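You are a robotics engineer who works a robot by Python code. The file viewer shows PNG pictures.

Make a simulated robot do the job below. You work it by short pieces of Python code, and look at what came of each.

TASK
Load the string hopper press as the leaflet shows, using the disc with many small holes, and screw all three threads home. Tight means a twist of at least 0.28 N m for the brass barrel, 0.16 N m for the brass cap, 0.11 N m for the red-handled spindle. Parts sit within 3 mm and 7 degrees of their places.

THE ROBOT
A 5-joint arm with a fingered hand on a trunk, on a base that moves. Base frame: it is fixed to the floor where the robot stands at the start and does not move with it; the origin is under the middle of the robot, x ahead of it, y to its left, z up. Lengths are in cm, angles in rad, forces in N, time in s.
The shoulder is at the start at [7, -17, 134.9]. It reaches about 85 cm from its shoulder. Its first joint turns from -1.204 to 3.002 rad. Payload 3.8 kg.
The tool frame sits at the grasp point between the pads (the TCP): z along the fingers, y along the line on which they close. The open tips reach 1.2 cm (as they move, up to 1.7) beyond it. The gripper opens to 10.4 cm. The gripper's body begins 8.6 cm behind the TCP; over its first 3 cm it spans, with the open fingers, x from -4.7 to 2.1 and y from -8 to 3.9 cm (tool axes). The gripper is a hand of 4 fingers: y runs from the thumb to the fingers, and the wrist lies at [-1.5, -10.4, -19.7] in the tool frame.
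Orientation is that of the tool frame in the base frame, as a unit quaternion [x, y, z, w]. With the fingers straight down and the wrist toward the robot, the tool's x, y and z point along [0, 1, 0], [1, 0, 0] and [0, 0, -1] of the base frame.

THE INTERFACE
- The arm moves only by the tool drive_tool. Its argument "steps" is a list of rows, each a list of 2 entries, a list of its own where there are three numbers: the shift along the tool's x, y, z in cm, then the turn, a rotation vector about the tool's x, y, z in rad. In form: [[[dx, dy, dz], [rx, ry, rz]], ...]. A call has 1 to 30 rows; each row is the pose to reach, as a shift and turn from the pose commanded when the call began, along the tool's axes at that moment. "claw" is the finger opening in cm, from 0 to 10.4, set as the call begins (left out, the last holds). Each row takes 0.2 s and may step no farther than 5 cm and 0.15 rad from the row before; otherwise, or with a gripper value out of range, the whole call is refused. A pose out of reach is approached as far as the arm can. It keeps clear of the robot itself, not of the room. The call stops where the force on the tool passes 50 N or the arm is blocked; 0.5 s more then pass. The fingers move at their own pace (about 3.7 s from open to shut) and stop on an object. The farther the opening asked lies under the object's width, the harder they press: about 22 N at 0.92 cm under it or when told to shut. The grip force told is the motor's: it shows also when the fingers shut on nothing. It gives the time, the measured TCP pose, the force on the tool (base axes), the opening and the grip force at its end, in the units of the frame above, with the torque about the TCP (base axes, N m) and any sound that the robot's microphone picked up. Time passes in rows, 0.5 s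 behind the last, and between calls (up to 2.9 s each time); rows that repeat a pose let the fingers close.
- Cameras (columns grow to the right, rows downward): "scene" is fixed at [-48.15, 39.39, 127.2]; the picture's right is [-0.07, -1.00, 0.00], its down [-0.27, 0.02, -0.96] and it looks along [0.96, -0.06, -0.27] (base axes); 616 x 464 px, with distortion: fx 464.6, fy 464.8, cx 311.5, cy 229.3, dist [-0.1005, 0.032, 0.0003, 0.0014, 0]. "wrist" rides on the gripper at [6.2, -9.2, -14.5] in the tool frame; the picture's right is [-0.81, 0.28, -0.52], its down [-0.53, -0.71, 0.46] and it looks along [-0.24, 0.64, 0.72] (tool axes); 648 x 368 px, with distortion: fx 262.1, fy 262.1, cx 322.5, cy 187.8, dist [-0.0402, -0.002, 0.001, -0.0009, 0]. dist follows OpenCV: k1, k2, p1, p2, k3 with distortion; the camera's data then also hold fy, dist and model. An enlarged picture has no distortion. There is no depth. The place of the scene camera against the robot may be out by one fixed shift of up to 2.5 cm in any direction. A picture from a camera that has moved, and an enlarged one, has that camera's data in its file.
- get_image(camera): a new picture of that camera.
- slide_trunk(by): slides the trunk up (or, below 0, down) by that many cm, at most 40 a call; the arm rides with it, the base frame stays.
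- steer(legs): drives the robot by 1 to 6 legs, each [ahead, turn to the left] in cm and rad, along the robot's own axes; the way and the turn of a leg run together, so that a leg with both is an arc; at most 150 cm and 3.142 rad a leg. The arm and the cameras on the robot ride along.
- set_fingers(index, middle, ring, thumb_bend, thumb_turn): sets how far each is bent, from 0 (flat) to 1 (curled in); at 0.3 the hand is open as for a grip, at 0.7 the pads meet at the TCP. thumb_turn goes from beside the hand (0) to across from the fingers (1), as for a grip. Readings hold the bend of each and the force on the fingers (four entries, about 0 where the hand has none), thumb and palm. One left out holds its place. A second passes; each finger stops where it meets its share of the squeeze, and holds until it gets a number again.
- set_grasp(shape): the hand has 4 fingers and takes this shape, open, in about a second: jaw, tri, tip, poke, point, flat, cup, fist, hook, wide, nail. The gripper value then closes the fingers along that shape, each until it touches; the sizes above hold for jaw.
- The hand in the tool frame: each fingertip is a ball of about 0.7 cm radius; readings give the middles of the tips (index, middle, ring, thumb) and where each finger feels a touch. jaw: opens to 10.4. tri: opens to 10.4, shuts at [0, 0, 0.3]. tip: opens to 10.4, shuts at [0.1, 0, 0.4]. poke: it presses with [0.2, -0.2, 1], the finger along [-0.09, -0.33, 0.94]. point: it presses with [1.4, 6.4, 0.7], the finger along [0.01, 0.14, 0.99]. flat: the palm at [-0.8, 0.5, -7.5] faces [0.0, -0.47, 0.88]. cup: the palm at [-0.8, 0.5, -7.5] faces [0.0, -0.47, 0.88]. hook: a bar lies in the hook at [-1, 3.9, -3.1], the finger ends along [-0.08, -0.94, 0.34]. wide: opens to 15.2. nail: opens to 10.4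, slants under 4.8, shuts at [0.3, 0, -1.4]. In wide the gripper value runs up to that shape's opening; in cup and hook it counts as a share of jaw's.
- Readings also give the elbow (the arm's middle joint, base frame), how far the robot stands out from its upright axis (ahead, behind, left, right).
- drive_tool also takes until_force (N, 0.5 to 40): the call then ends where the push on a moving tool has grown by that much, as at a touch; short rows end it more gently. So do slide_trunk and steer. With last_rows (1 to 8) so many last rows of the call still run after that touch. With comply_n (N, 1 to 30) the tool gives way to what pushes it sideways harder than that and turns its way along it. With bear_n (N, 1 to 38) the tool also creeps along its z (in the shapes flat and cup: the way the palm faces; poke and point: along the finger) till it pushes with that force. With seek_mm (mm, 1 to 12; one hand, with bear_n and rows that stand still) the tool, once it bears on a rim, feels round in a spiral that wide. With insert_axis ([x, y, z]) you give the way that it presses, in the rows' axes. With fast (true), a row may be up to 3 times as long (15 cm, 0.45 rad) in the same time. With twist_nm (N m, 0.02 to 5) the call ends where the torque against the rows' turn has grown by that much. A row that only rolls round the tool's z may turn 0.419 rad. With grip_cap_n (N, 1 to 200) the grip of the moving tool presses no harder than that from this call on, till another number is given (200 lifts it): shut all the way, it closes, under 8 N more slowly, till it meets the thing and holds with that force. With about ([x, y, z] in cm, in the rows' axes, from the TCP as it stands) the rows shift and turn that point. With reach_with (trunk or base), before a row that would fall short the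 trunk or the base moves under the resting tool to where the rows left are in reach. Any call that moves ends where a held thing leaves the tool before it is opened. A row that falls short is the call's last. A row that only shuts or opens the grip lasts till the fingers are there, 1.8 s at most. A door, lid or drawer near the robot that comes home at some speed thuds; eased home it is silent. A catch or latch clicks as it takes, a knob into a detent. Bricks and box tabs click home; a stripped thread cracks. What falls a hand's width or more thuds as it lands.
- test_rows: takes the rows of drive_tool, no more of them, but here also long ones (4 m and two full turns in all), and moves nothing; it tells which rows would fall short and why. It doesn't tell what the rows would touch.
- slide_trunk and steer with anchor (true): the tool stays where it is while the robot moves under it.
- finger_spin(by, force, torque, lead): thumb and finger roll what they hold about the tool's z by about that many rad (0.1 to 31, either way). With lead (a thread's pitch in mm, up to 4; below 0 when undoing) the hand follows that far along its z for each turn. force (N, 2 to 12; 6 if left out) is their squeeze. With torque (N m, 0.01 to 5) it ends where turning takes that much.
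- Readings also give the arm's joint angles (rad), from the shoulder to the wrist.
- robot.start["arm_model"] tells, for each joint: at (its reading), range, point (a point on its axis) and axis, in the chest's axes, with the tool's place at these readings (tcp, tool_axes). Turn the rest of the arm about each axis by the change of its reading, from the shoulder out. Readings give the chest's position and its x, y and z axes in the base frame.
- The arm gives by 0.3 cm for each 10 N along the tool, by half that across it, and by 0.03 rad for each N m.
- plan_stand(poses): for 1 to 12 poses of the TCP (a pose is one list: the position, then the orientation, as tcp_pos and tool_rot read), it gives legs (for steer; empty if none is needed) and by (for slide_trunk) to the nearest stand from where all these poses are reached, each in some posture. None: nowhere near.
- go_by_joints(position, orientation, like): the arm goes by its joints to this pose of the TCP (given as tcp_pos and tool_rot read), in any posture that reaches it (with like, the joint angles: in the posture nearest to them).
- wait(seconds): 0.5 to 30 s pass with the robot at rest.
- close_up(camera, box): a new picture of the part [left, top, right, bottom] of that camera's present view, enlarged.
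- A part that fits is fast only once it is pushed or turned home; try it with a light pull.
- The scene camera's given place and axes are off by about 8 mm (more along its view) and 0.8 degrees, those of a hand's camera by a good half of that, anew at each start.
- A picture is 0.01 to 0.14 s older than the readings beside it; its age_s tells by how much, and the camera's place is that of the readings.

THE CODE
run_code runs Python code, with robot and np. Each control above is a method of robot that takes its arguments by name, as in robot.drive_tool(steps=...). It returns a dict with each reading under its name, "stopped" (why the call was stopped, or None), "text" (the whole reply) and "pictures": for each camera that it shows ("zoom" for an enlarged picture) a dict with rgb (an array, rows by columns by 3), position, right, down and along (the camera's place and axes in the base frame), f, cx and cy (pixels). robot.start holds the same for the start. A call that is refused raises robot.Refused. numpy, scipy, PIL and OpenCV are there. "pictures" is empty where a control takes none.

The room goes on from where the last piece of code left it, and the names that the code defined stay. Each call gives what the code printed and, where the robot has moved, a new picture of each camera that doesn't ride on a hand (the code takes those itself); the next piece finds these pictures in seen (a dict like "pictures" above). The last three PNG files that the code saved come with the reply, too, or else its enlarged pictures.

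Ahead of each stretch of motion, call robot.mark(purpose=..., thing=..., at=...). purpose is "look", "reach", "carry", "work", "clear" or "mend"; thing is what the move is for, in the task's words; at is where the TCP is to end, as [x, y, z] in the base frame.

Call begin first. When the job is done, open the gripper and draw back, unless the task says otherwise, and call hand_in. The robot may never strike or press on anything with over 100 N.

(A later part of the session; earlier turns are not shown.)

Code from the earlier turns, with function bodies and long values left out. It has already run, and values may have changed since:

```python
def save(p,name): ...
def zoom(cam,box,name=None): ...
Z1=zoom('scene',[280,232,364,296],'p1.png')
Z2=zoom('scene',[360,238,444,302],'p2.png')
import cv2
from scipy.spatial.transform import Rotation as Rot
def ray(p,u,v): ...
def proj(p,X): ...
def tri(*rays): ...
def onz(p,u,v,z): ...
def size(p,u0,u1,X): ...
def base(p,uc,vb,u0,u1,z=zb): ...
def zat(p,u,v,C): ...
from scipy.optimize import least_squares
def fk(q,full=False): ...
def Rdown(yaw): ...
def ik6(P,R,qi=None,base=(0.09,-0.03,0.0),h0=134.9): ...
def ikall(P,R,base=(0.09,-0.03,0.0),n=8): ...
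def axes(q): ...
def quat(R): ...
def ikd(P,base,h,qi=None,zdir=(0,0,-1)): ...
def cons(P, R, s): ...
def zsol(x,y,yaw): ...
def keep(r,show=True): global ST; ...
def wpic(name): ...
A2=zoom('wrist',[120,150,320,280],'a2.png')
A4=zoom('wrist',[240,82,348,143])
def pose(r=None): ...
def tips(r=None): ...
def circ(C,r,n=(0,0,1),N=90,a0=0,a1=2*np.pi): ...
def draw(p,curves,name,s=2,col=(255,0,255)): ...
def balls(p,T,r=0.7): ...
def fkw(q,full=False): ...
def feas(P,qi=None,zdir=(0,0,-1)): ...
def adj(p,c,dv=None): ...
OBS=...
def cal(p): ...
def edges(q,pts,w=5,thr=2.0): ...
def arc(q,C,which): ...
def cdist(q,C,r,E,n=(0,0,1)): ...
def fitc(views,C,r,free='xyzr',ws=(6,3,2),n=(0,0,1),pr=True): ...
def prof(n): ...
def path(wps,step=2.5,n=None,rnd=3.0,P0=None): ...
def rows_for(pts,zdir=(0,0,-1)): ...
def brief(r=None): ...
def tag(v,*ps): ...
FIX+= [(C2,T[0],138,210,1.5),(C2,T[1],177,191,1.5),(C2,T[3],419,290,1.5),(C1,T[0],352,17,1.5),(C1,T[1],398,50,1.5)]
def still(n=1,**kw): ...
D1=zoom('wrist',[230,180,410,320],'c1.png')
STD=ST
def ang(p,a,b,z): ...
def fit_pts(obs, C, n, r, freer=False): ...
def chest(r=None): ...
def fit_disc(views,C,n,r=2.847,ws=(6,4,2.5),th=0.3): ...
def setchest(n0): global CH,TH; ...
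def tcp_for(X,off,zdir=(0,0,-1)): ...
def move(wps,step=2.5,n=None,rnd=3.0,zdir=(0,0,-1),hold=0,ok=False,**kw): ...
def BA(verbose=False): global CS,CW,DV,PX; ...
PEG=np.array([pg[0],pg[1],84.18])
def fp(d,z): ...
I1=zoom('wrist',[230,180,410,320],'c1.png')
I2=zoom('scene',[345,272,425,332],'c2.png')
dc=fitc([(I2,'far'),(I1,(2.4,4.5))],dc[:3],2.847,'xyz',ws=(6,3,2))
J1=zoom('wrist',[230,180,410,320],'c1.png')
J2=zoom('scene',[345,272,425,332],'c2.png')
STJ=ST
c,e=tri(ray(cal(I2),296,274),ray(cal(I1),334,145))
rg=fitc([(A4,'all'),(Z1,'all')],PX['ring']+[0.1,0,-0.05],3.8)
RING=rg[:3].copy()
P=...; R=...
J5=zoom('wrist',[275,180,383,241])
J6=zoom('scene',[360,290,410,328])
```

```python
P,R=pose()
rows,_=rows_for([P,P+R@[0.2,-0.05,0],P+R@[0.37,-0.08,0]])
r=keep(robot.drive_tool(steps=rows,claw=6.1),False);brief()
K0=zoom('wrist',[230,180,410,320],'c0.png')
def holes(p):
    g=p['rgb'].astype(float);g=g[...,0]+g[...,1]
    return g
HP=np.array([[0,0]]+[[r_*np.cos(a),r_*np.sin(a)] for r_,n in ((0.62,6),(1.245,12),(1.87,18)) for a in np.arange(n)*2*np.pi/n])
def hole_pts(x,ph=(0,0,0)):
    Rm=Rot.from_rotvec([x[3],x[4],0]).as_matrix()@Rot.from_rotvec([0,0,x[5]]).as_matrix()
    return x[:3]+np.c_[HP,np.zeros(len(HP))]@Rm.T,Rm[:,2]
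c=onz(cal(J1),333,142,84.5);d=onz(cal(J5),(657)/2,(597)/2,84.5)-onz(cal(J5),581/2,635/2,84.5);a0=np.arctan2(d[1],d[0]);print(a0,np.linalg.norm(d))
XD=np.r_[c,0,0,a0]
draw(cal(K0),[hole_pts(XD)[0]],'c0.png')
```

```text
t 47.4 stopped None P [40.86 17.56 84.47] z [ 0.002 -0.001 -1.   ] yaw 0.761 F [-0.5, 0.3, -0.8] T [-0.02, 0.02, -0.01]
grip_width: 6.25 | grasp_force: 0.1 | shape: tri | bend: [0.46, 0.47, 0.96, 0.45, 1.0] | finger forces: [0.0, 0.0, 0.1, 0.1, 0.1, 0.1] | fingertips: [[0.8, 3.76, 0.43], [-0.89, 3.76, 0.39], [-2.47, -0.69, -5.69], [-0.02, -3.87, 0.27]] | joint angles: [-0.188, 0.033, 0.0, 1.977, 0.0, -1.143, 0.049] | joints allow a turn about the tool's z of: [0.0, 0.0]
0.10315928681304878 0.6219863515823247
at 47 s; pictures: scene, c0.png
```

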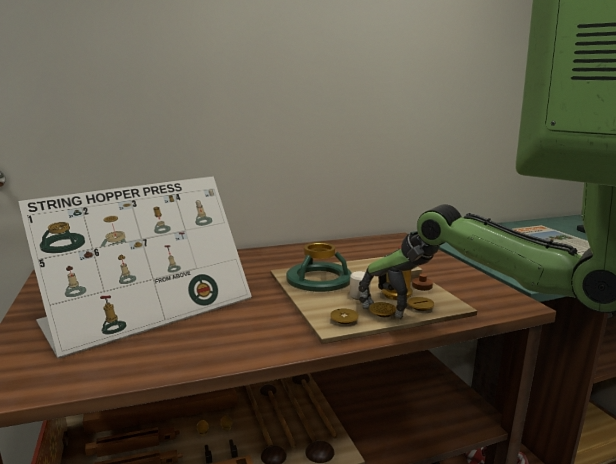

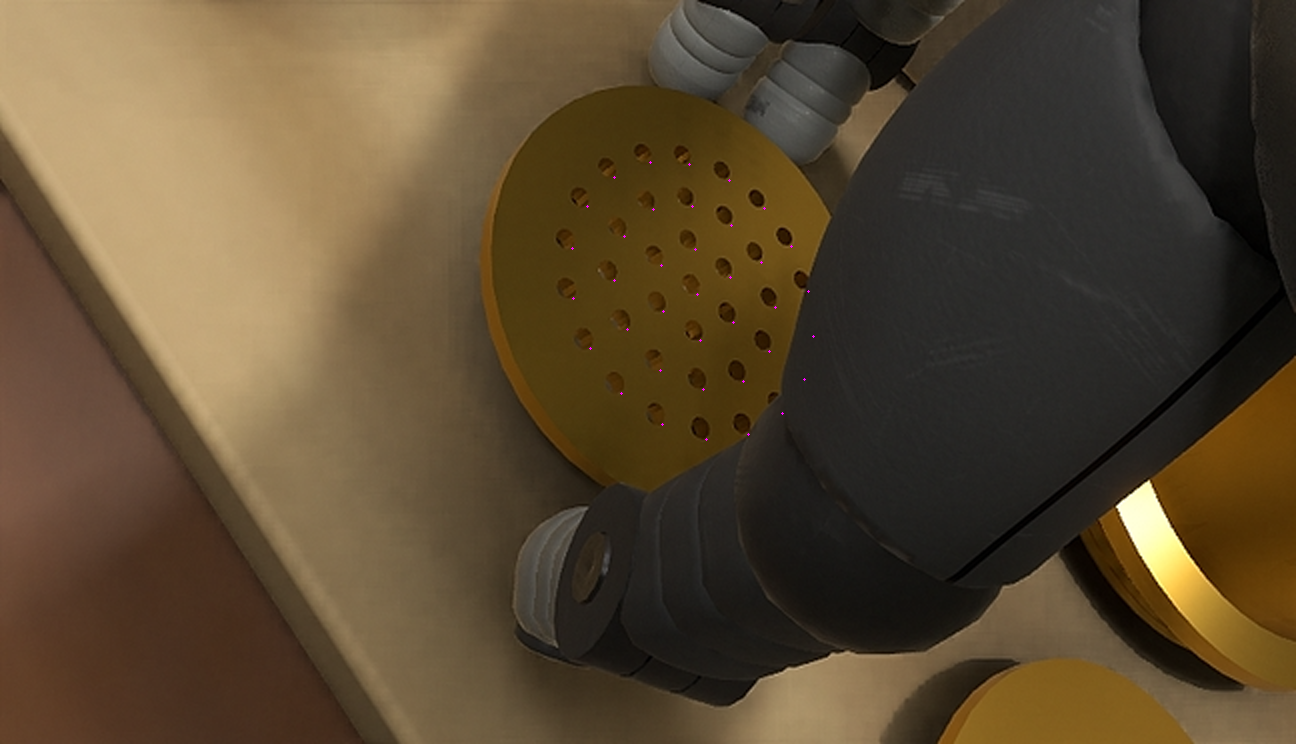

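```python
from scipy import ndimage as ndi
def blobs(p):
    im=p['rgb'].astype(np.float32);g=cv2.GaussianBlur(im[...,0]+im[...,1]-1.5*im[...,2],(0,0),1.0)
    bg=cv2.morphologyEx(g,cv2.MORPH_CLOSE,cv2.getStructuringElement(cv2.MORPH_ELLIPSE,(15,15)))
    m=((bg-g)>0.07*bg)&(bg>70);m=ndi.binary_fill_holes(ndi.binary_closing(m,iterations=2));l,n=ndi.label(m);out=[]
    for i,s in enumerate(ndi.find_objects(l)):
        h,w=s[0].stop-s[0].start,s[1].stop-s[1].start
        if 6<=h<=17 and 5<=w<=16: out.append([(s[1].start+s[1].stop-1)/2,(s[0].start+s[0].stop-1)/2])
    return np.array(out)
def track(p,x0):
    q=cal(p);Bl=blobs(p);best=None
    for dx in (0,-.25,.25):
      for dy in (0,-.25,.25):
       for da in (0,-.12,.12):
        x=np.array(x0)+[dx,dy,0,0,0,da]
        for th in (12,8,5,3):
            uv=proj(q,hole_pts(x)[0]);D=np.linalg.norm(uv[:,None]-Bl[None],axis=2);k=D.argmin(1);ok=D.min(1)<th
            if ok.sum()<6: break
            s=least_squares(lambda z:np.r_[(proj(q,hole_pts(z)[0])[ok]-Bl[k[ok]]).ravel(),(z[2]-x0[2])/0.3,(z[3:5]-x0[3:5])/0.3],x,loss='soft_l1');x=s.x
        else:
            if best is None or ok.sum()>best[0]: best=(ok.sum(),x)
            if ok.sum()>=28: return best
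    return best
def dtool(p,st,lab=''):
    global DT
    P,R=pose(st);yaw=np.arctan2(R[1,1],R[0,1])
    n,x=track(p,np.r_[P+R@DT[:3],0,0,DT[3]+yaw]);c=R.T@(x[:3]-P);nn=R.T@hole_pts(x)[1]
    print(lab,st['clock'],'n',n,'c',c,'normal',nn,'spin',round(x[5]-yaw,3));return x,c,nn
P,R=pose();DT=np.r_[R.T@(XD[:3]-P),a0-0.761]
dtool(K0,ST,'open')
BX=[230,180,410,320]
r=still(1,claw=5.35);K1=zoom('wrist',BX);s1=ST
robot.mark(purpose='carry',thing='disc with many small holes',at=[60.75,29.2,93.0])
P=pose()[0]
r=move([P+[0,0,0.6]],n=2);K2=zoom('wrist',BX);s2=ST
r=keep(robot.wait(seconds=1.0),False);brief();K3=zoom('wrist',BX,'c1.png');s3=ST;K4=zoom('scene',[345,272,425,332],'c2.png')
for p,s in ((K1,s1),(K2,s2),(K3,s3)): dtool(p,s)
```

```text
open 47.4 n 34 c [ 0.215  0.037 -0.022] normal [ 0.003 -0.001 -1.   ] spin -0.652
t 48.5 stopped None P [40.87 17.58 84.46] z [ 0.002 -0.001 -1.   ] yaw 0.761 F [0.2, 0.2, 0.9] T [0.01, -0.04, 0.0]
mean force: [0.27, 0.2, -0.07] | grip_width: 5.15 | grasp_force: 2.0 | shape: tri | bend: [0.51, 0.51, 0.98, 0.5, 1.0] | finger forces: [1.6, 2.5, 0.0, 0.0, 4.2, 0.0] | fingertips: [[0.74, 3.21, 0.47], [-0.92, 3.3, 0.45], [-2.47, -0.7, -6.15], [0.01, -3.43, 0.21]] | touch: [[0.69, 2.72, 0.18], [-0.65, 2.77, 0.22], -, [0.09, -2.78, 0.34]] | joint angles: [-0.188, 0.031, 0.0, 1.976, 0.0, -1.143, 0.049] | joints allow a turn about the tool's z of: [0.0, 0.0]
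t 49.4 stopped None P [40.82 17.64 85.15] z [-0.002  0.001 -1.   ] yaw 0.752 F [0.3, 0.2, -1.2] T [-0.01, -0.02, 0.01]
grip_width: 5.21 | grasp_force: 0.3 | shape: tri | bend: [0.5, 0.5, 0.97, 0.49, 1.0] | finger forces: [0.4, 0.9, 0.0, 0.0, 1.2, 0.1] | fingertips: [[0.86, 3.32, 0.47], [-0.92, 3.3, 0.45], [-2.51, -0.71, -5.73], [0.06, -3.48, 0.35]] | touch: [[0.72, 2.74, 0.34], [-0.69, 2.77, 0.42], -, [0.03, -2.93, 0.3]] | joint angles: [-0.187, 0.035, 0.0, 1.998, 0.0, -1.168, 0.058] | joints allow a turn about the tool's z of: [0.0, 0.0]
t 50.4 stopped None P [40.83 17.63 85.12] z [-0.002  0.001 -1.   ] yaw 0.752 F [0.6, -0.2, -0.4] T [-0.02, 0.0, 0.03]
mean force: [-0.17, 0.0, -0.32] | grip_width: 5.33 | grasp_force: 0.2 | shape: tri | bend: [0.5, 0.5, 0.96, 0.48, 1.0] | finger forces: [0.3, 0.7, 0.0, 0.0, 0.8, 0.1] | fingertips: [[0.92, 3.31, 0.4], [-0.92, 3.3, 0.45], [-2.5, -0.75, -5.61], [-0.01, -3.68, 0.39]] | touch: [-, [-0.73, 2.66, 0.41], -, [0.0, -2.84, 0.27]] | joint angles: [-0.187, 0.035, 0.0, 1.997, 0.0, -1.168, 0.058]
 48.5 n 32 c [ 0.222 -0.058 -0.17 ] normal [-0.025 -0.017 -1.   ] spin -0.645
 49.4 n 30 c [ 0.089 -0.17  -0.103] normal [ 0.014  0.003 -1.   ] spin -0.656
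 50.4 n 34 c [ 0.08  -0.1    0.197] normal [ 0.271  0.03  -0.962] spin -0.623
at 50 s; pictures: scene, c1.png, c2.png
```

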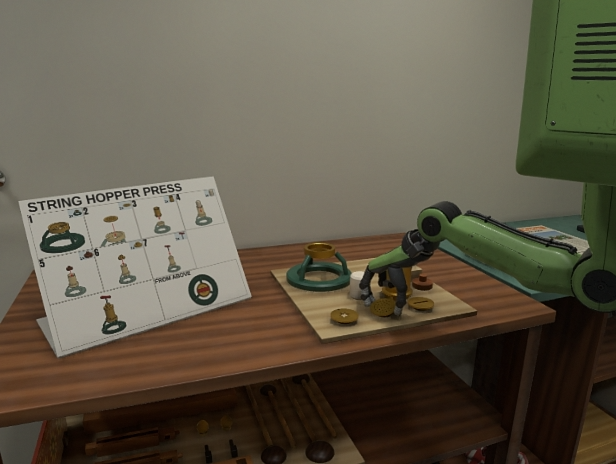

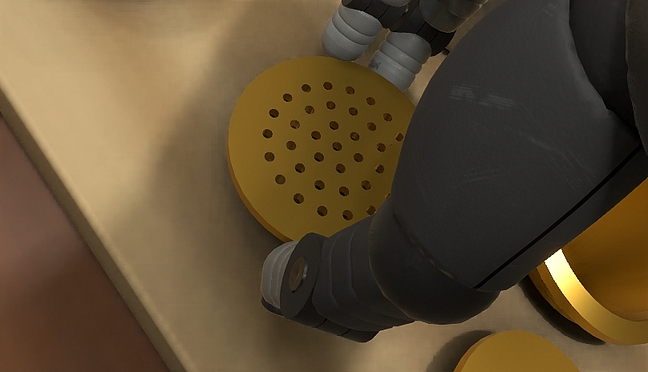

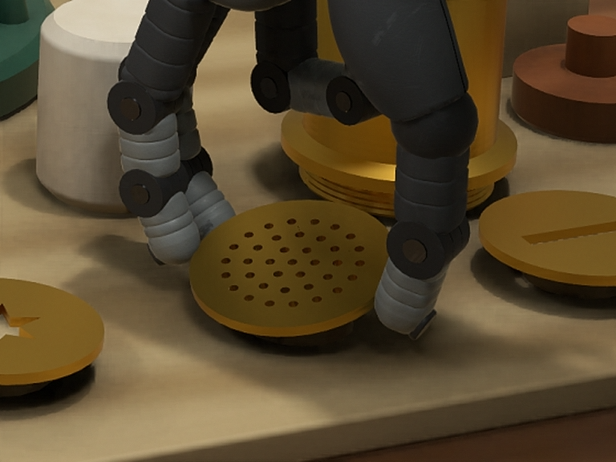

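```python
robot.mark(purpose='mend',thing='disc with many small holes',at=[40.8,17.65,84.47])
P,R=pose()
r=move([[P[0],P[1],84.46]],n=2,claw=6.0,ok=True)
K0=zoom('wrist',BX,'c0.png');x,c,nn=dtool(K0,ST,'open');print(x,x[:2]-PEG[:2])
```

```text
t 51.3 stopped None P [40.76 17.52 84.48] z [-0.002  0.001 -1.   ] yaw 0.754 F [-0.1, -1.3, 0.0] T [0.02, 0.01, 0.01]
grip_width: 5.94 | grasp_force: 0.0 | shape: tri | bend: [0.48, 0.47, 0.96, 0.46, 1.0] | finger forces: [0.0, 0.0, 0.0, 0.1, 0.0, 0.0] | fingertips: [[0.92, 3.62, 0.44], [-0.86, 3.66, 0.38], [-2.5, -0.75, -5.61], [-0.01, -3.78, 0.23]] | joint angles: [-0.19, 0.033, 0.0, 1.977, 0.0, -1.143, 0.056] | joints allow a turn about the tool's z of: [0.0, 0.0]
open 51.3 n 31 c [ 0.135  0.076 -0.099] normal [ 0.015 -0.    -1.   ] spin -0.62
[40.723 17.67  84.579 -0.01  -0.009  0.135] [0.149 0.199]
at 51 s; pictures: scene, c0.png
```

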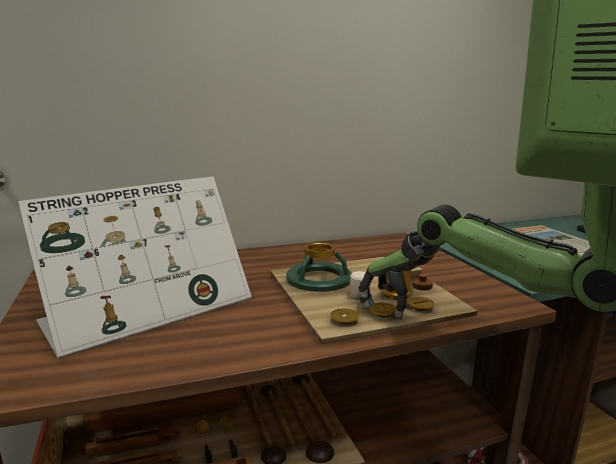

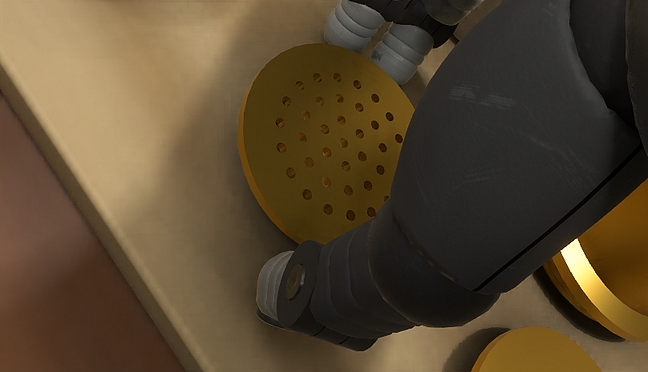

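```python
def dtool(p,st,lab=''):
    global DT,DN
    P,R=pose(st);yaw=np.arctan2(R[1,1],R[0,1]);w=R@DN
    n,x=track(p,np.r_[P+R@DT[:3],-w[1],w[0],DT[3]+yaw]);c=R.T@(x[:3]-P);nn=R.T@hole_pts(x)[1]
    print('>>',lab,st['clock'],'n',n,'c',c,'normal',nn,'spin',round(x[5]-yaw,3),st['finger forces'],st['grip_width'])
    if n>=20: DT=np.r_[c,x[5]-yaw];DN=nn
    return x,c,nn,n
DT=np.r_[c,-0.62];DN=np.array([0,0,-1.])
def chk(lab=''):
    global KK
    KK=zoom('wrist',BX,'c1.png');x,c,nn,n=dtool(KK,ST,lab)
    return n>=20 and abs(c[0]-0.15)<0.55 and np.hypot(nn[0],nn[1])<0.25
r=still(1,claw=4.6,grip_cap_n=3);good=chk('grip')
if good:
    P=pose()[0];r=move([P+[0,0,0.5]],n=1,ok=True);good=chk('lift')
for i in range(2):
    if not good: break
    keep(robot.wait(seconds=0.5),False);good=chk('hold')
brief();K4=zoom('scene',[345,272,425,332],'c2.png')
```

```text
t 52.2 stopped None P [40.76 17.52 84.49] z [-0.002  0.001 -1.   ] yaw 0.754 F [0.2, -0.5, 0.9] T [0.0, 0.02, 0.03]
mean force: [-0.18, -0.04, -0.17] | grip_width: 5.18 | grasp_force: 2.8 | shape: tri | bend: [0.5, 0.5, 0.97, 0.5, 1.0] | finger forces: [1.2, 1.1, 0.0, 0.0, 2.2, 0.0] | fingertips: [[0.94, 3.31, 0.41], [-0.85, 3.35, 0.38], [-2.5, -0.63, -5.77], [-0.03, -3.56, 0.29]] | touch: [[0.75, 2.66, 0.35], [-0.71, 2.75, 0.28], -, [0.05, -2.78, 0.3]] | joint angles: [-0.19, 0.033, 0.0, 1.977, 0.0, -1.145, 0.056] | joints allow a turn about the tool's z of: [0.0, 0.0]
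>> grip 52.2 n 31 c [ 0.134  0.084 -0.082] normal [ 0.011 -0.003 -1.   ] spin -0.607 [1.2, 1.1, 0.0, 0.0, 2.2, 0.0] 5.18
t 53.0 stopped None P [40.76 17.51 84.98] z [ 0.002 -0.001 -1.   ] yaw 0.759 F [0.5, -0.7, -1.2] T [0.01, 0.03, -0.04]
grip_width: 5.11 | grasp_force: 3.0 | shape: tri | bend: [0.5, 0.5, 0.99, 0.5, 1.0] | finger forces: [1.4, 1.3, 0.0, 0.1, 2.7, 0.1] | fingertips: [[0.85, 3.21, 0.37], [-0.85, 3.35, 0.38], [-2.41, -0.62, -6.06], [-0.03, -3.56, 0.29]] | touch: [[0.81, 2.69, 0.32], [-0.69, 2.7, 0.38], -, [-0.05, -2.79, 0.27]] | joint angles: [-0.19, 0.033, 0.0, 1.995, 0.0, -1.157, 0.051] | joints allow a turn about the tool's z of: [0.0, 0.0]
>> lift 53.0 n 31 c [ 0.242 -0.055 -0.126] normal [-0.003  0.    -1.   ] spin -0.604 [1.4, 1.3, 0.0, 0.1, 2.7, 0.1] 5.11
>> hold 53.5 n 31 c [ 0.237 -0.053 -0.132] normal [ 0.004  0.001 -1.   ] spin -0.606 [1.4, 1.4, 0.1, 0.0, 2.8, 0.0] 5.11
>> hold 54.0 n 34 c [ 0.261 -0.045 -0.136] normal [ 0.061 -0.006 -0.998] spin -0.624 [1.5, 1.5, 0.0, 0.1, 2.9, 0.0] 5.17
t 54.0 stopped None P [40.77 17.54 84.99] z [ 0.002 -0.001 -1.   ] yaw 0.759 F [1.1, 0.8, -1.1] T [0.02, -0.02, 0.02]
mean force: [-0.47, -0.03, -0.5] | grip_width: 5.17 | grasp_force: 3.0 | shape: tri | bend: [0.5, 0.5, 0.99, 0.5, 1.0] | finger forces: [1.5, 1.5, 0.0, 0.1, 2.9, 0.0] | fingertips: [[0.86, 3.31, 0.35], [-0.85, 3.35, 0.38], [-2.41, -0.62, -6.06], [0.13, -3.55, 0.22]] | touch: [[0.78, 2.68, 0.44], [-0.67, 2.71, 0.29], -, [0.03, -2.81, 0.37]] | joint angles: [-0.19, 0.033, 0.0, 1.995, 0.0, -1.159, 0.051]
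at 54 s; pictures: scene, c1.png, c2.png
```

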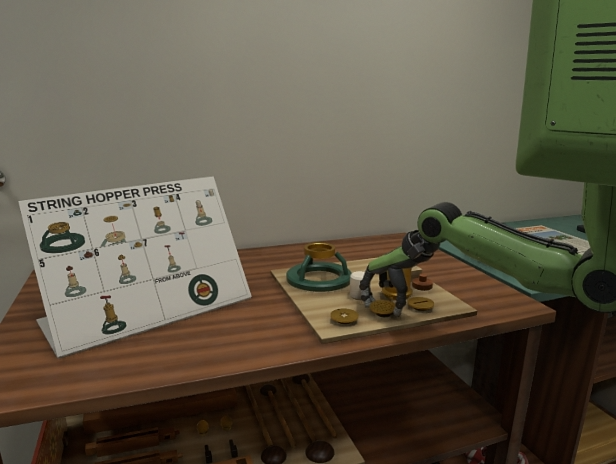

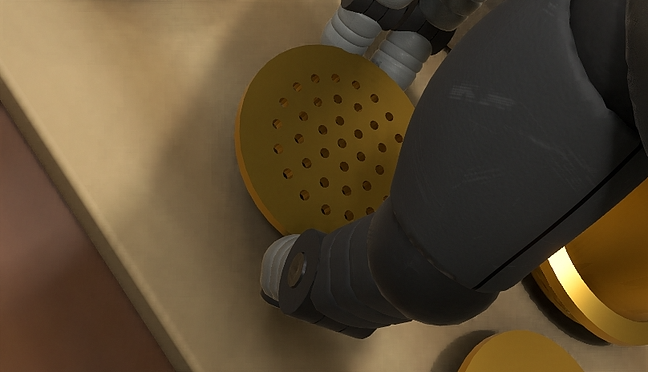

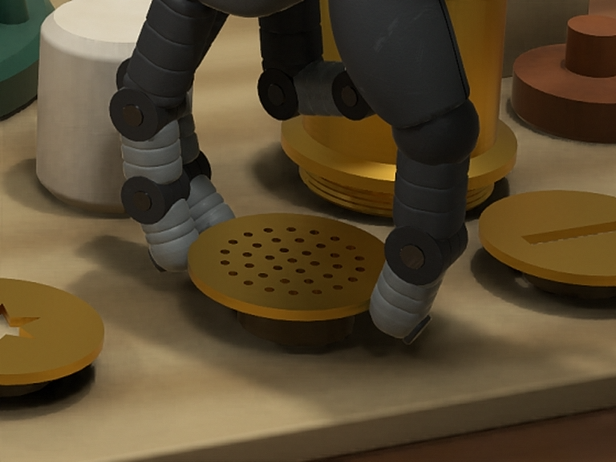

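```python
def sc(name):
    P,R=pose();p=zoom('scene',[360,285,410,323]);C=P+R@DT[:3];C,n=fit_disc([(p,(2.0,4.2),0),(p,(-1.4,0.6),-0.3),(p,(-1.4,0.6),0)],C,R@DN,ws=(8,5,3))
    print('scene normal in tool',R.T@n,R.T@(C-P));draw(cal(p),[circ(C,2.847,n)],name,s=1.5)
chk('now');sc('f1.png')
keep(robot.wait(seconds=0.5),False);chk('hold');sc('f2.png')
```

```text
>> now 54.0 n 34 c [ 0.261 -0.044 -0.137] normal [ 0.056 -0.007 -0.998] spin -0.623 [1.5, 1.5, 0.0, 0.1, 2.9, 0.0] 5.17
disc [40.245 17.727 85.191] [-0.035  0.022  0.999] tilt 2.4 0.24
scene normal in tool [ 0.038 -0.009 -0.999] [ 0.497 -0.252 -0.202]
>> hold 54.5 n 34 c [ 0.272 -0.056 -0.13 ] normal [ 0.06  -0.004 -0.998] spin -0.624 [1.5, 1.5, 0.1, 0.0, 3.0, 0.0] 5.17
disc [40.218 17.732 85.202] [-0.035  0.023  0.999] tilt 2.4 0.25
scene normal in tool [ 0.038 -0.009 -0.999] [ 0.519 -0.268 -0.213]
at 54 s; pictures: scene, f1.png, c1.png, f2.png
```

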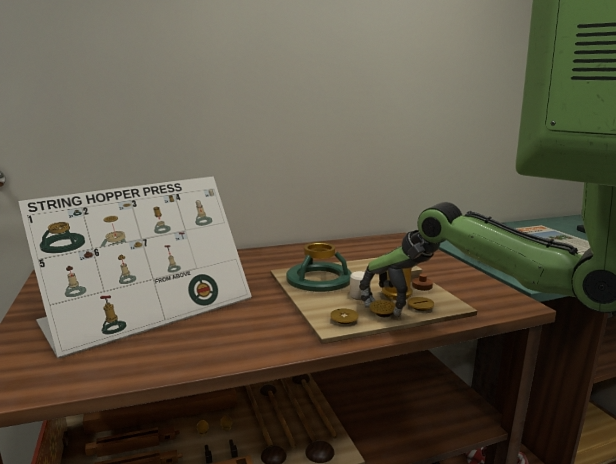

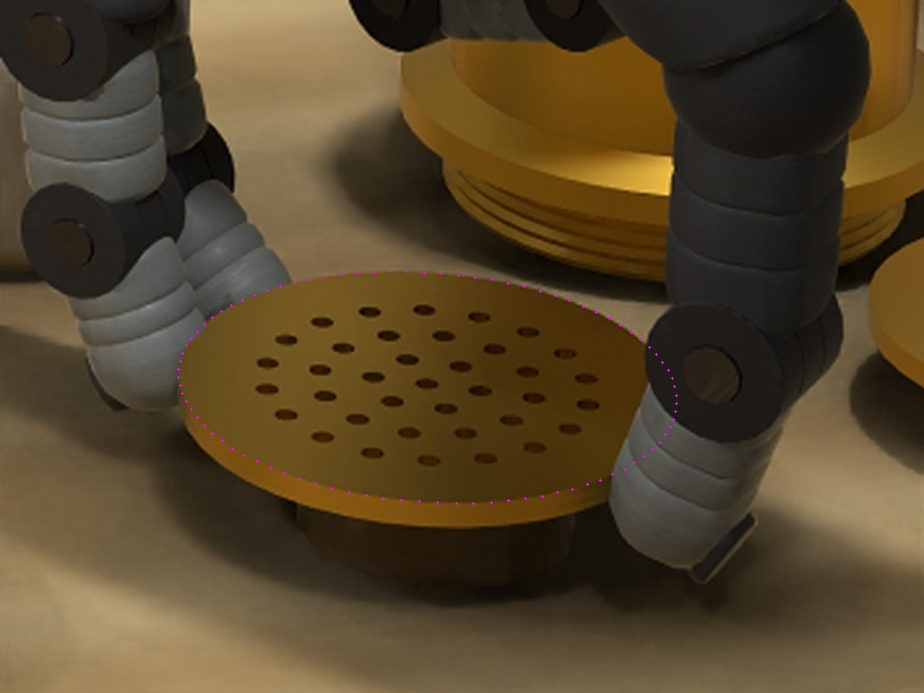

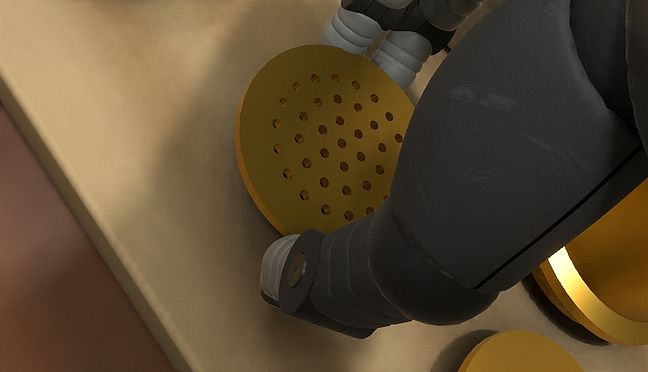

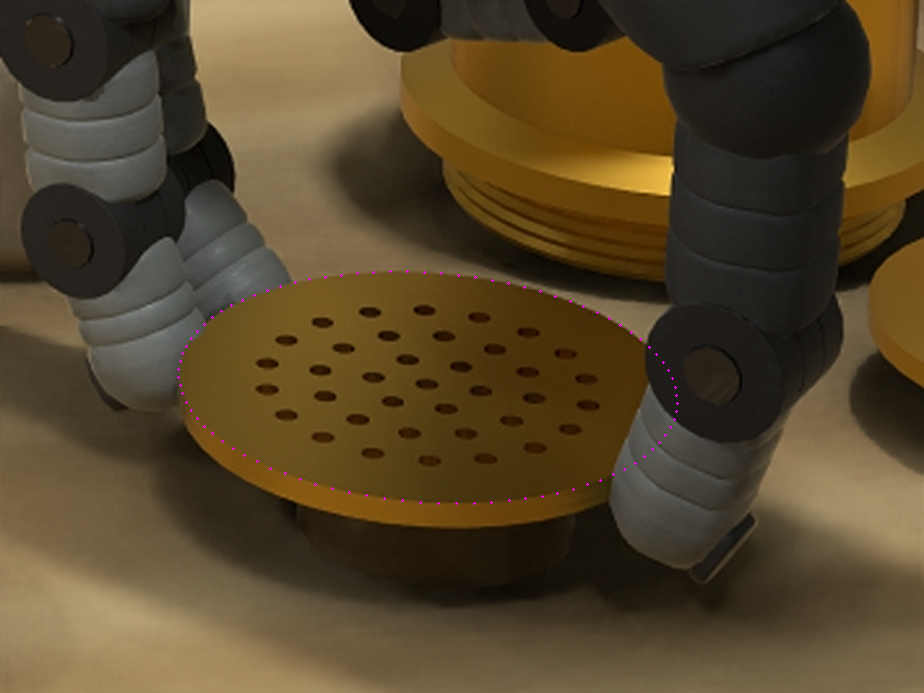

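```python
def prof(n): 
    t=np.arange(1,n+1)/n; return 0.2*t+0.8*(3*t*t-2*t**3)
Pt,q=tcp_for([RING[0],RING[1],93.3],np.r_[DT[:2],0]);print(Pt,q)
robot.mark(purpose='carry',thing='disc with many small holes',at=[Pt[0],Pt[1],92.9])
P=pose()[0]
r=move([[P[0]+0.5,P[1]+0.3,92.5],[55,26,94.6],[Pt[0]-0.6,Pt[1]-0.35,94.3],Pt],n=18,rnd=5)
chk('ring')
M1=zoom('wrist',BX,'c1.png');M2=zoom('scene',[295,225,347,264],'c2.png');STM=ST
```

```text
[60.955 28.998 93.3  ] [ 0.524  0.124  0.     1.353  0.    -1.242  0.18 ]
t 58.6 stopped None P [61.1  29.24 93.25] z [-0.001  0.003 -1.   ] yaw 0.581 F [-0.2, -0.9, -0.3] T [0.03, 0.02, -0.01]
grip_width: 5.18 | grasp_force: 3.2 | shape: tri | bend: [0.5, 0.51, 0.99, 0.51, 1.0] | finger forces: [1.8, 1.4, 0.0, 0.0, 3.0, 0.0] | fingertips: [[0.94, 3.24, 0.42], [-0.85, 3.35, 0.38], [-2.41, -0.62, -6.06], [-0.03, -3.55, 0.31]] | touch: [[0.65, 2.73, 0.47], [-0.75, 2.72, 0.32], -, [0.04, -2.88, 0.31]] | joint angles: [0.522, 0.126, 0.0, 1.354, 0.0, -1.243, 0.185] | joints allow a turn about the tool's z of: [0.0, 0.0]
>> ring 58.6 n 23 c [-0.151  0.247  0.399] normal [ 0.085 -0.047 -0.995] spin -0.608 [1.8, 1.4, 0.0, 0.0, 3.0, 0.0] 5.18
at 59 s; pictures: scene, c1.png, c2.png
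```

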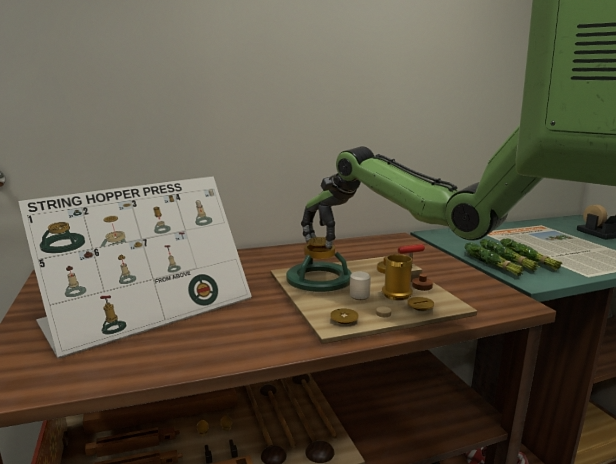

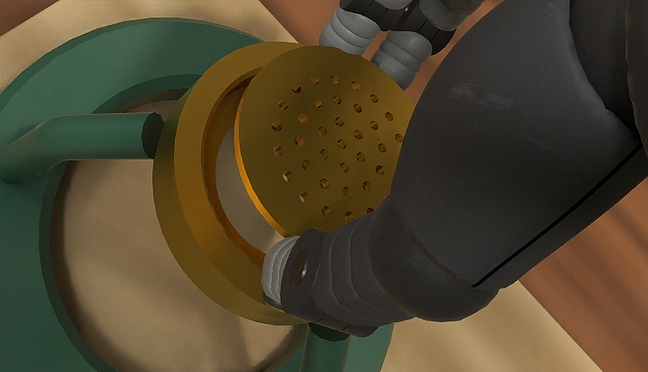

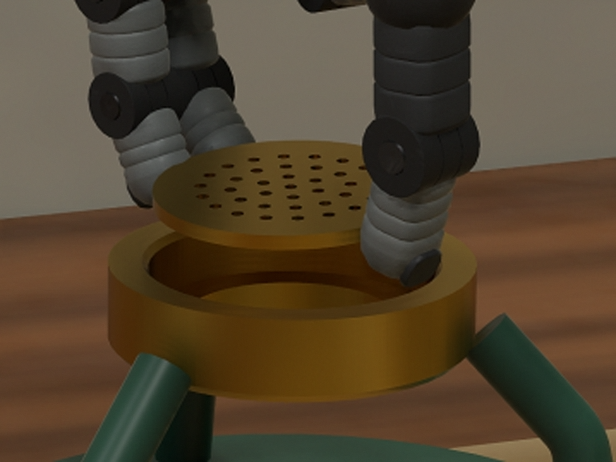

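```python
cD,e=tri(ray(cal(M1),341,144.5),ray(cal(M2),291,187));print('disc',cD,e)
rg2=fitc([(M1,(-1.9,0.3)),(M2,'near')],RING,3.8,'xyz',ws=(8,4,2))
rg3=fitc([(M1,(-1.7,0.3)),(M2,(-1.5,0.4))],rg2[:3],3.1,'xyz',ws=(4,3,2))
draw(cal(M1),[circ(rg2[:3],3.8),circ(rg3[:3],3.1),circ(cD,2.847)],'f1.png');draw(cal(M2),[circ(rg2[:3],3.8),circ(rg3[:3],3.1),circ(cD,2.847)],'f2.png')
P,R=pose();print(R.T@(cD-P))
```

```text
disc [61.224 29.219 93.043] [0.01, 0.01]
fit [60.956 29.222 91.546  3.8  ] med 0.29 [68, 67]
fit [60.975 29.219 91.541  3.1  ] med 0.26 [70, 70]
[-0.086  0.092  0.206]
at 59 s; pictures: f1.png, f2.png
```

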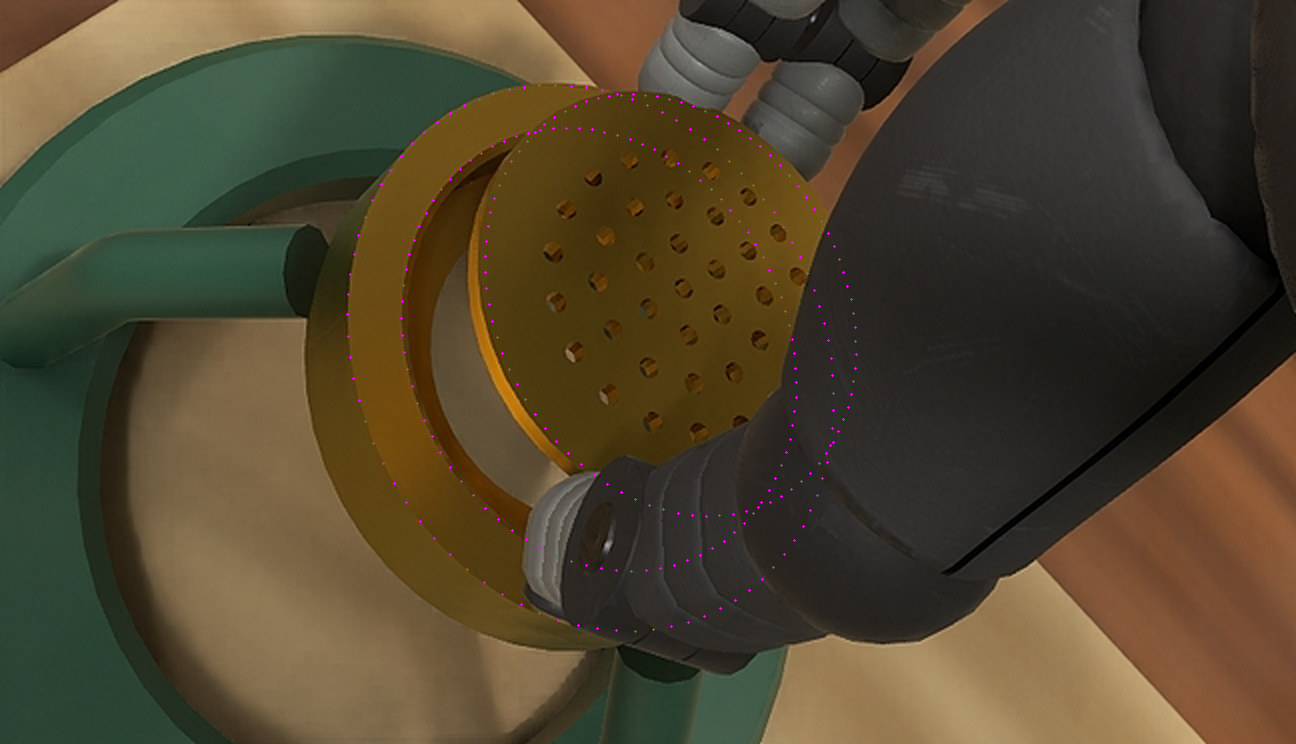

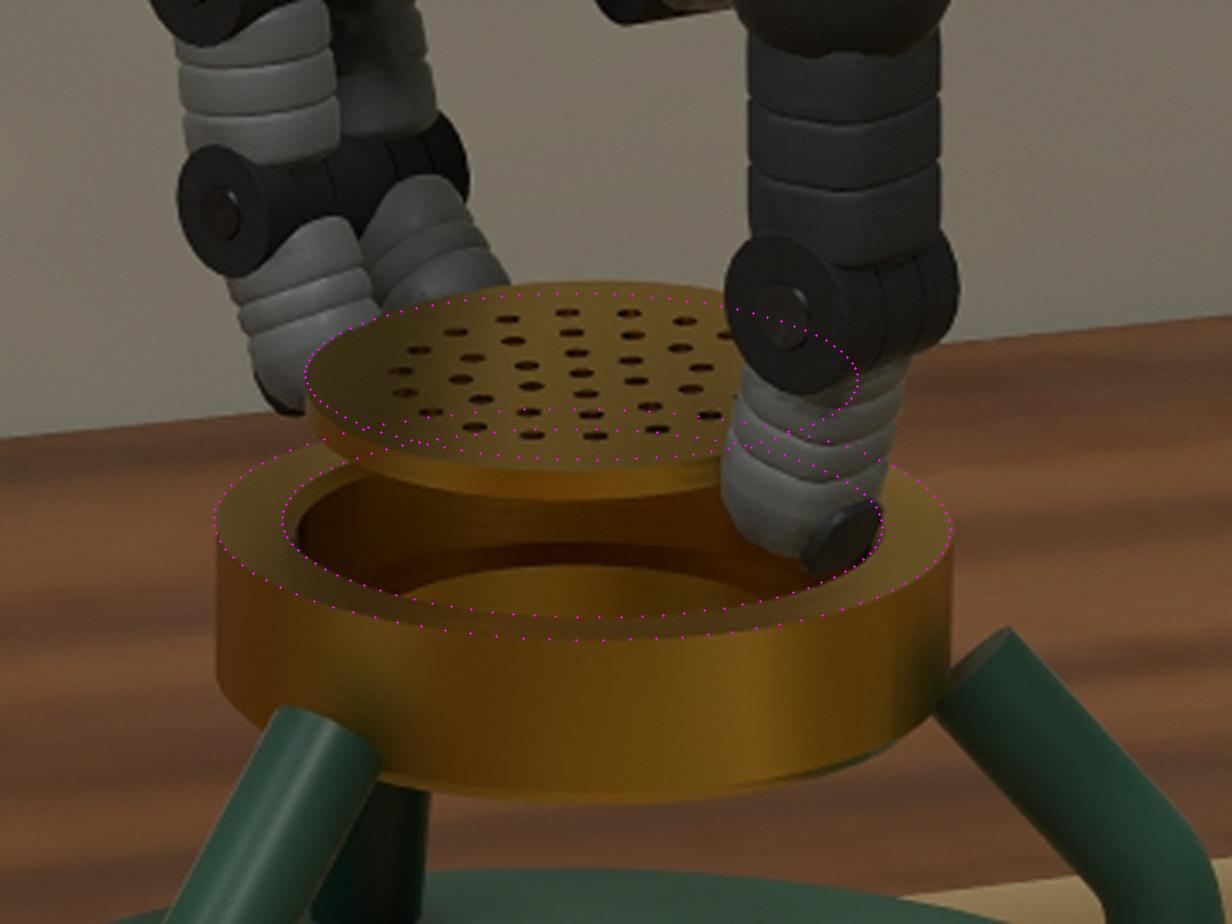

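```python
P=pose()[0]
r=move([P+[-0.28,0,-0.17]],n=1)
M1=zoom('wrist',BX,'c1.png');M2b=zoom('scene',[295,225,347,264],'c2.png');STM=ST
def shift(a,b,box):
    A=a['rgb'].astype(np.float32)[box[1]:box[3],box[0]:box[2]];m=cv2.matchTemplate(b['rgb'].astype(np.float32),A,cv2.TM_SQDIFF);j,i=np.unravel_index(m.argmin(),m.shape)
    sub=lambda l,c,r:(l-r)/(2*(l-2*c+r))
    return np.array([i+sub(*m[j,i-1:i+2])-box[0],j+sub(*m[j-1:j+2,i])-box[1]])
s_=shift(M2,M2b,[200,150,350,230]);print(s_)
cD,e=tri(ray(cal(M1),341,144.5),ray(cal(M2b),291+s_[0],187+s_[1]));print('disc',cD,e)
rg2=fitc([(M1,(-1.9,0.3)),(M2b,'near')],rg2[:3],3.8,'xyz',ws=(8,4,2));print(cD-rg2[:3])
```

```text
t 59.2 stopped None P [60.85 29.2  93.06] z [ 0.001 -0.003 -1.   ] yaw 0.594 F [0.2, -0.9, -0.6] T [0.02, -0.04, 0.01]
grip_width: 5.18 | grasp_force: 3.0 | shape: tri | bend: [0.5, 0.51, 0.99, 0.51, 1.0] | finger forces: [1.8, 1.4, 0.1, 0.0, 3.0, 0.0] | fingertips: [[0.94, 3.24, 0.42], [-0.85, 3.35, 0.38], [-2.41, -0.62, -6.06], [-0.03, -3.55, 0.31]] | touch: [[0.67, 2.66, 0.42], [-0.74, 2.73, 0.33], -, [-0.03, -2.73, 0.31]] | joint angles: [0.513, 0.122, 0.0, 1.361, 0.0, -1.239, 0.171] | joints allow a turn about the tool's z of: [0.0, 0.0]
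[ 0.93  12.785]
disc [60.678 29.22  92.937] [0.01, 0.01]
fit [60.758 29.199 91.61   3.8  ] med 0.25 [70, 69]
[-0.08   0.021  1.327]
at 59 s; pictures: scene, c1.png, c2.png
```

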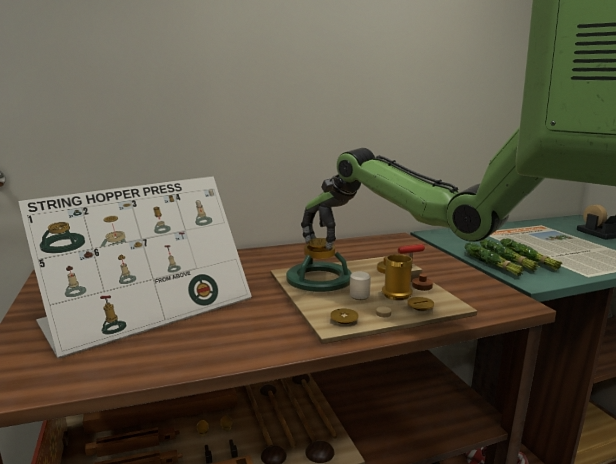

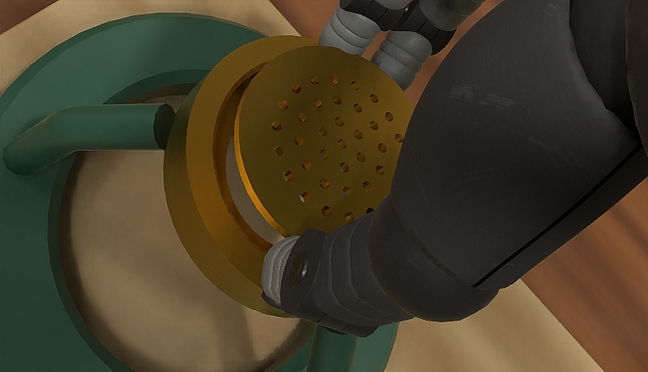

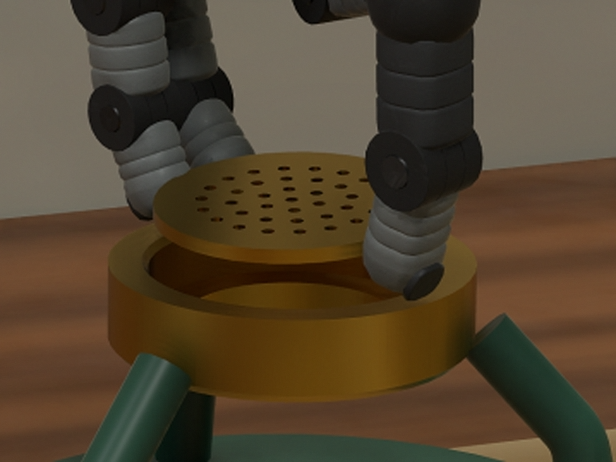

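```python
robot.mark(purpose='clear',thing='disc with many small holes',at=pose()[0].tolist())
r=still(1,claw=6.6)
N1=zoom('wrist',BX,'c1.png');N2=zoom('scene',[295,225,347,264],'c2.png');STN=ST
```

```text
t 60.2 stopped None P [60.72 29.27 92.93] z [ 0.001 -0.003 -1.   ] yaw 0.594 F [-0.4, -0.3, 0.0] T [0.03, -0.01, 0.0]
mean force: [0.02, 0.1, -0.29] | grip_width: 6.7 | grasp_force: 0.0 | shape: tri | bend: [0.44, 0.45, 0.96, 0.44, 0.99] | finger forces: [0.0, 0.0, 0.1, 0.1, 0.0, 0.0] | fingertips: [[0.96, 3.97, 0.38], [-0.91, 3.99, 0.47], [-2.49, -0.72, -5.7], [-0.02, -4.0, 0.32]] | joint angles: [0.513, 0.12, 0.0, 1.363, 0.0, -1.239, 0.171] | joints allow a turn about the tool's z of: [0.0, 0.0]
at 60 s; pictures: scene, c1.png, c2.png
```

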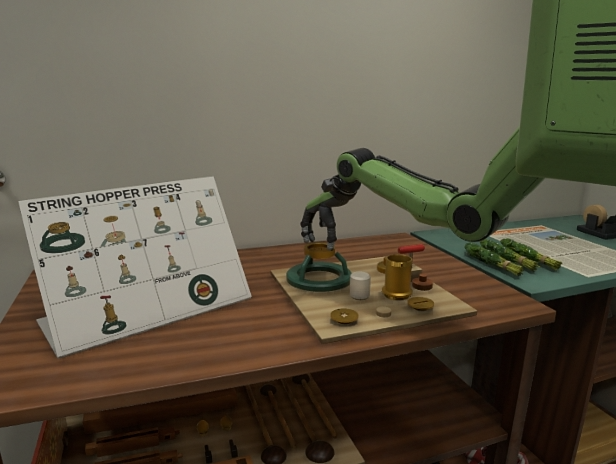

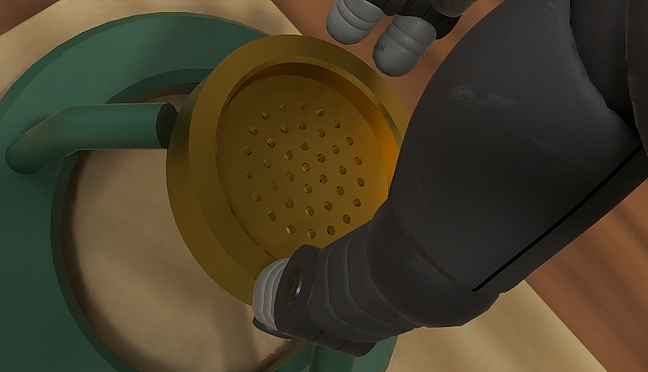

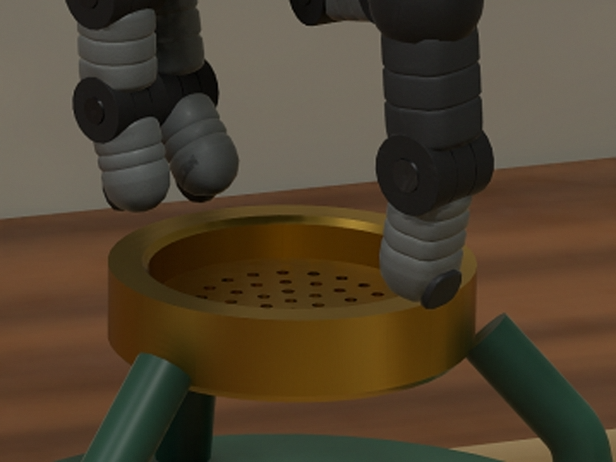

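```python
rgN=fitc([(N1,(-3.9,0.3)),(N2,'near')],rg2[:3],3.8,'xyzr',ws=(8,4,2))
rgW=fitc([(N1,(-3.9,0.3))],rgN[:3],rgN[3],'xyz',ws=(4,2))
cD,e=tri(ray(cal(N1),306,167),ray(cal(N2),288,291));print(cD,e,cD-rgN[:3])
n,x=track(N1,np.r_[cD,0,0,-0.62+0.594]);print(n,x)
tag('N',N1);tag('s',N2)
OBS['ring']=[(A4,*proj(cal(A4),fitc([(A4,'all')],RING,3.8,'xyz')[:3])[0]),(Z1,*proj(cal(Z1),fitc([(Z1,'all')],RING,3.8,'yzr')[:3])[0]),(N1,*proj(cal(N1),rgW[:3])[0])]
OBS['discin']=[(N1,306,167),(N2,288,291)]
T=tips(STN);FIX+=[(N2,T[0],136,177,2),(N2,T[1],206,162,2),(N2,T[3],419,264,2),(N1,T[0],349,20,1.5),(N1,T[1],396,53,1.5)]
BA()
br=fitc([(A2,'far'),(Z2,'far')],PX['barrel'],2.9)
bi=fitc([(A2,'all'),(Z2,'all')],PX['barrel'],2.64,ws=(3,2))
O1=zoom('scene',[362,248,434,302])
c=bi[:3].copy();cv=[circ(c,bi[3]),circ([c[0],c[1],83.17],2.8),circ([c[0],c[1],84.17],3.5),circ([c[0],c[1],84.55],3.5),circ([c[0],c[1],84.85],2.9),circ(c-[0,0,0.8],2.9)]
draw(cal(O1),cv,'f1.png')
```

```text
fit [60.764 29.206 91.601  3.792] med 0.25 [55, 60]
fit [60.734 29.188 91.648  3.792] med 0.15 [56]
[60.697 29.232 90.952] [0.06, 0.06] [-0.067  0.026 -0.649]
36 [61.092 29.161 90.339 -0.009 -0.047  0.003]
fit [60.719 29.155 91.64   3.8  ] med 0.21 [70]
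fit [60.759 29.213 91.613  3.799] med 0.24 [70]
CW [ 0.002 -0.002 -0.009 -0.329  0.237  0.041] [0.003 0.003 0.002 0.085 0.073 0.095]
CS [-0.005  0.009 -0.004 -0.179 -0.46   1.557] [0.002 0.003 0.002 0.32  0.269 0.201] -0.04512762116249425
knob [54.241  4.901 86.222] [0.135 0.068 0.082]
hole [59.613  6.572 86.16 ] [0.154 0.078 0.096]
cFR [40.603 -3.213 83.11 ] [0.124 0.084 0.067]
cBR [77.183  6.786 83.114] [0.214 0.115 0.068]
cFL [31.068 31.458 83.1  ] [0.115 0.071 0.065]
cBL [67.668 41.383 83.107] [0.202 0.089 0.068]
lf1 [52.348 46.56  83.188] [0.167 0.084 0.097]
lf2 [55.812 49.111 90.661] [0.172 0.089 0.092]
disc [40.897 17.96  84.505] [0.097 0.042 0.045]
dough [49.627 21.049 88.628] [0.108 0.05  0.077]
ring [60.756 29.233 91.582] [0.118 0.05  0.079]
barrel [49.613 12.357 92.272] [0.105 0.051 0.076]
disc3 [42.407 15.379 84.201] [0.141 0.049 0.09 ]
discin [60.685 29.278 90.945] [0.127 0.051 0.079]
fit [49.687 12.307 92.185  2.893] med 0.25 [70, 60]
fit [49.696 12.318 92.258  2.642] med 0.26 [70, 68]
at 60 s; pictures: f1.png
```

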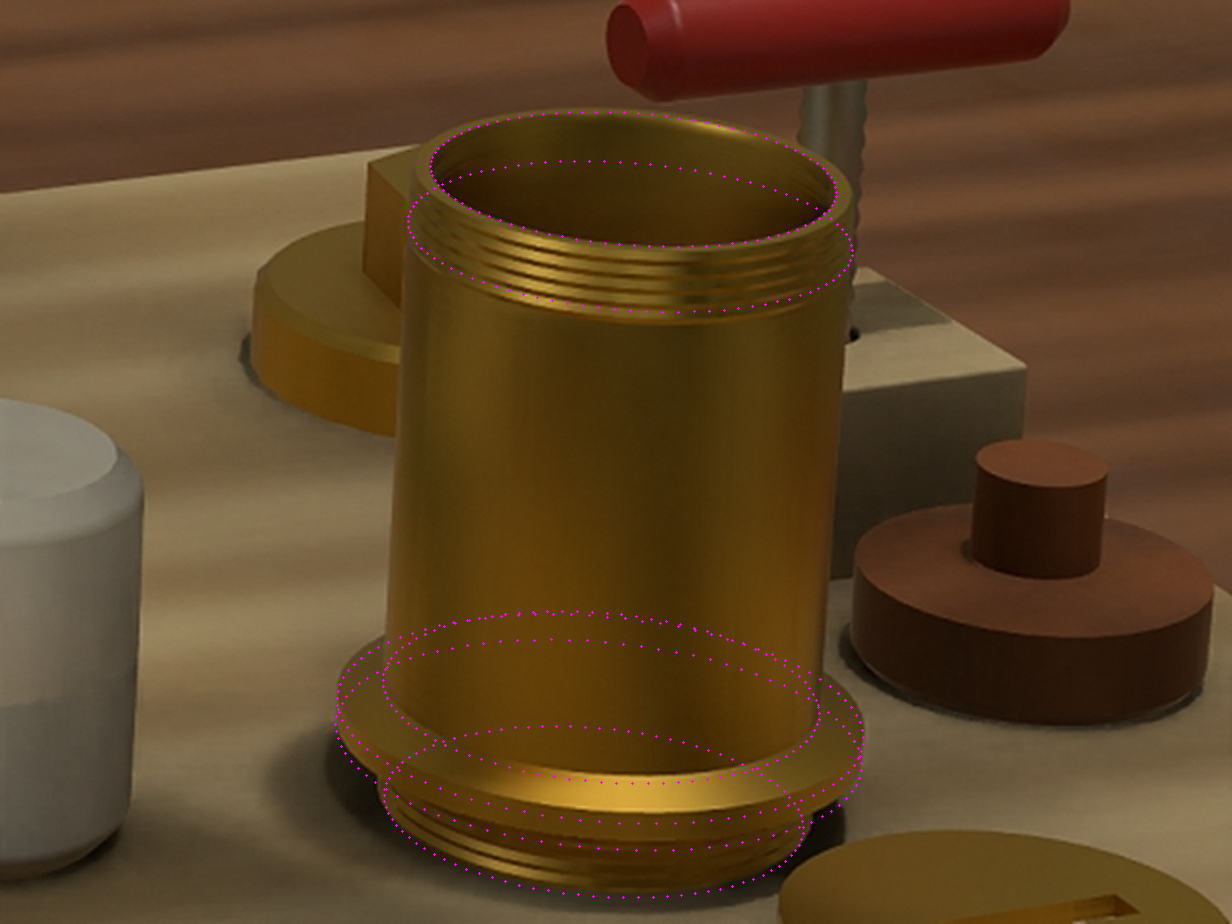

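```python
rgN=fitc([(N1,(-3.9,0.3)),(N2,'near')],rgN[:3],3.8,'xyzr',ws=(4,2));RING=rgN[:3].copy()
c=onz(cal(N1),306,167,RING[2]-0.9);print(c-RING)
pts=hole_pts(np.r_[c,0,0,0.0])[0]
draw(cal(N1),[pts,circ(c,2.847)],'f1.png');draw(cal(N2),[pts,circ(c,2.847)],'f2.png')
```

```text
fit [60.746 29.232 91.602  3.81 ] med 0.28 [56, 61]
[ 0.095  0.006 -0.9  ]
at 60 s; pictures: f1.png, f2.png
```

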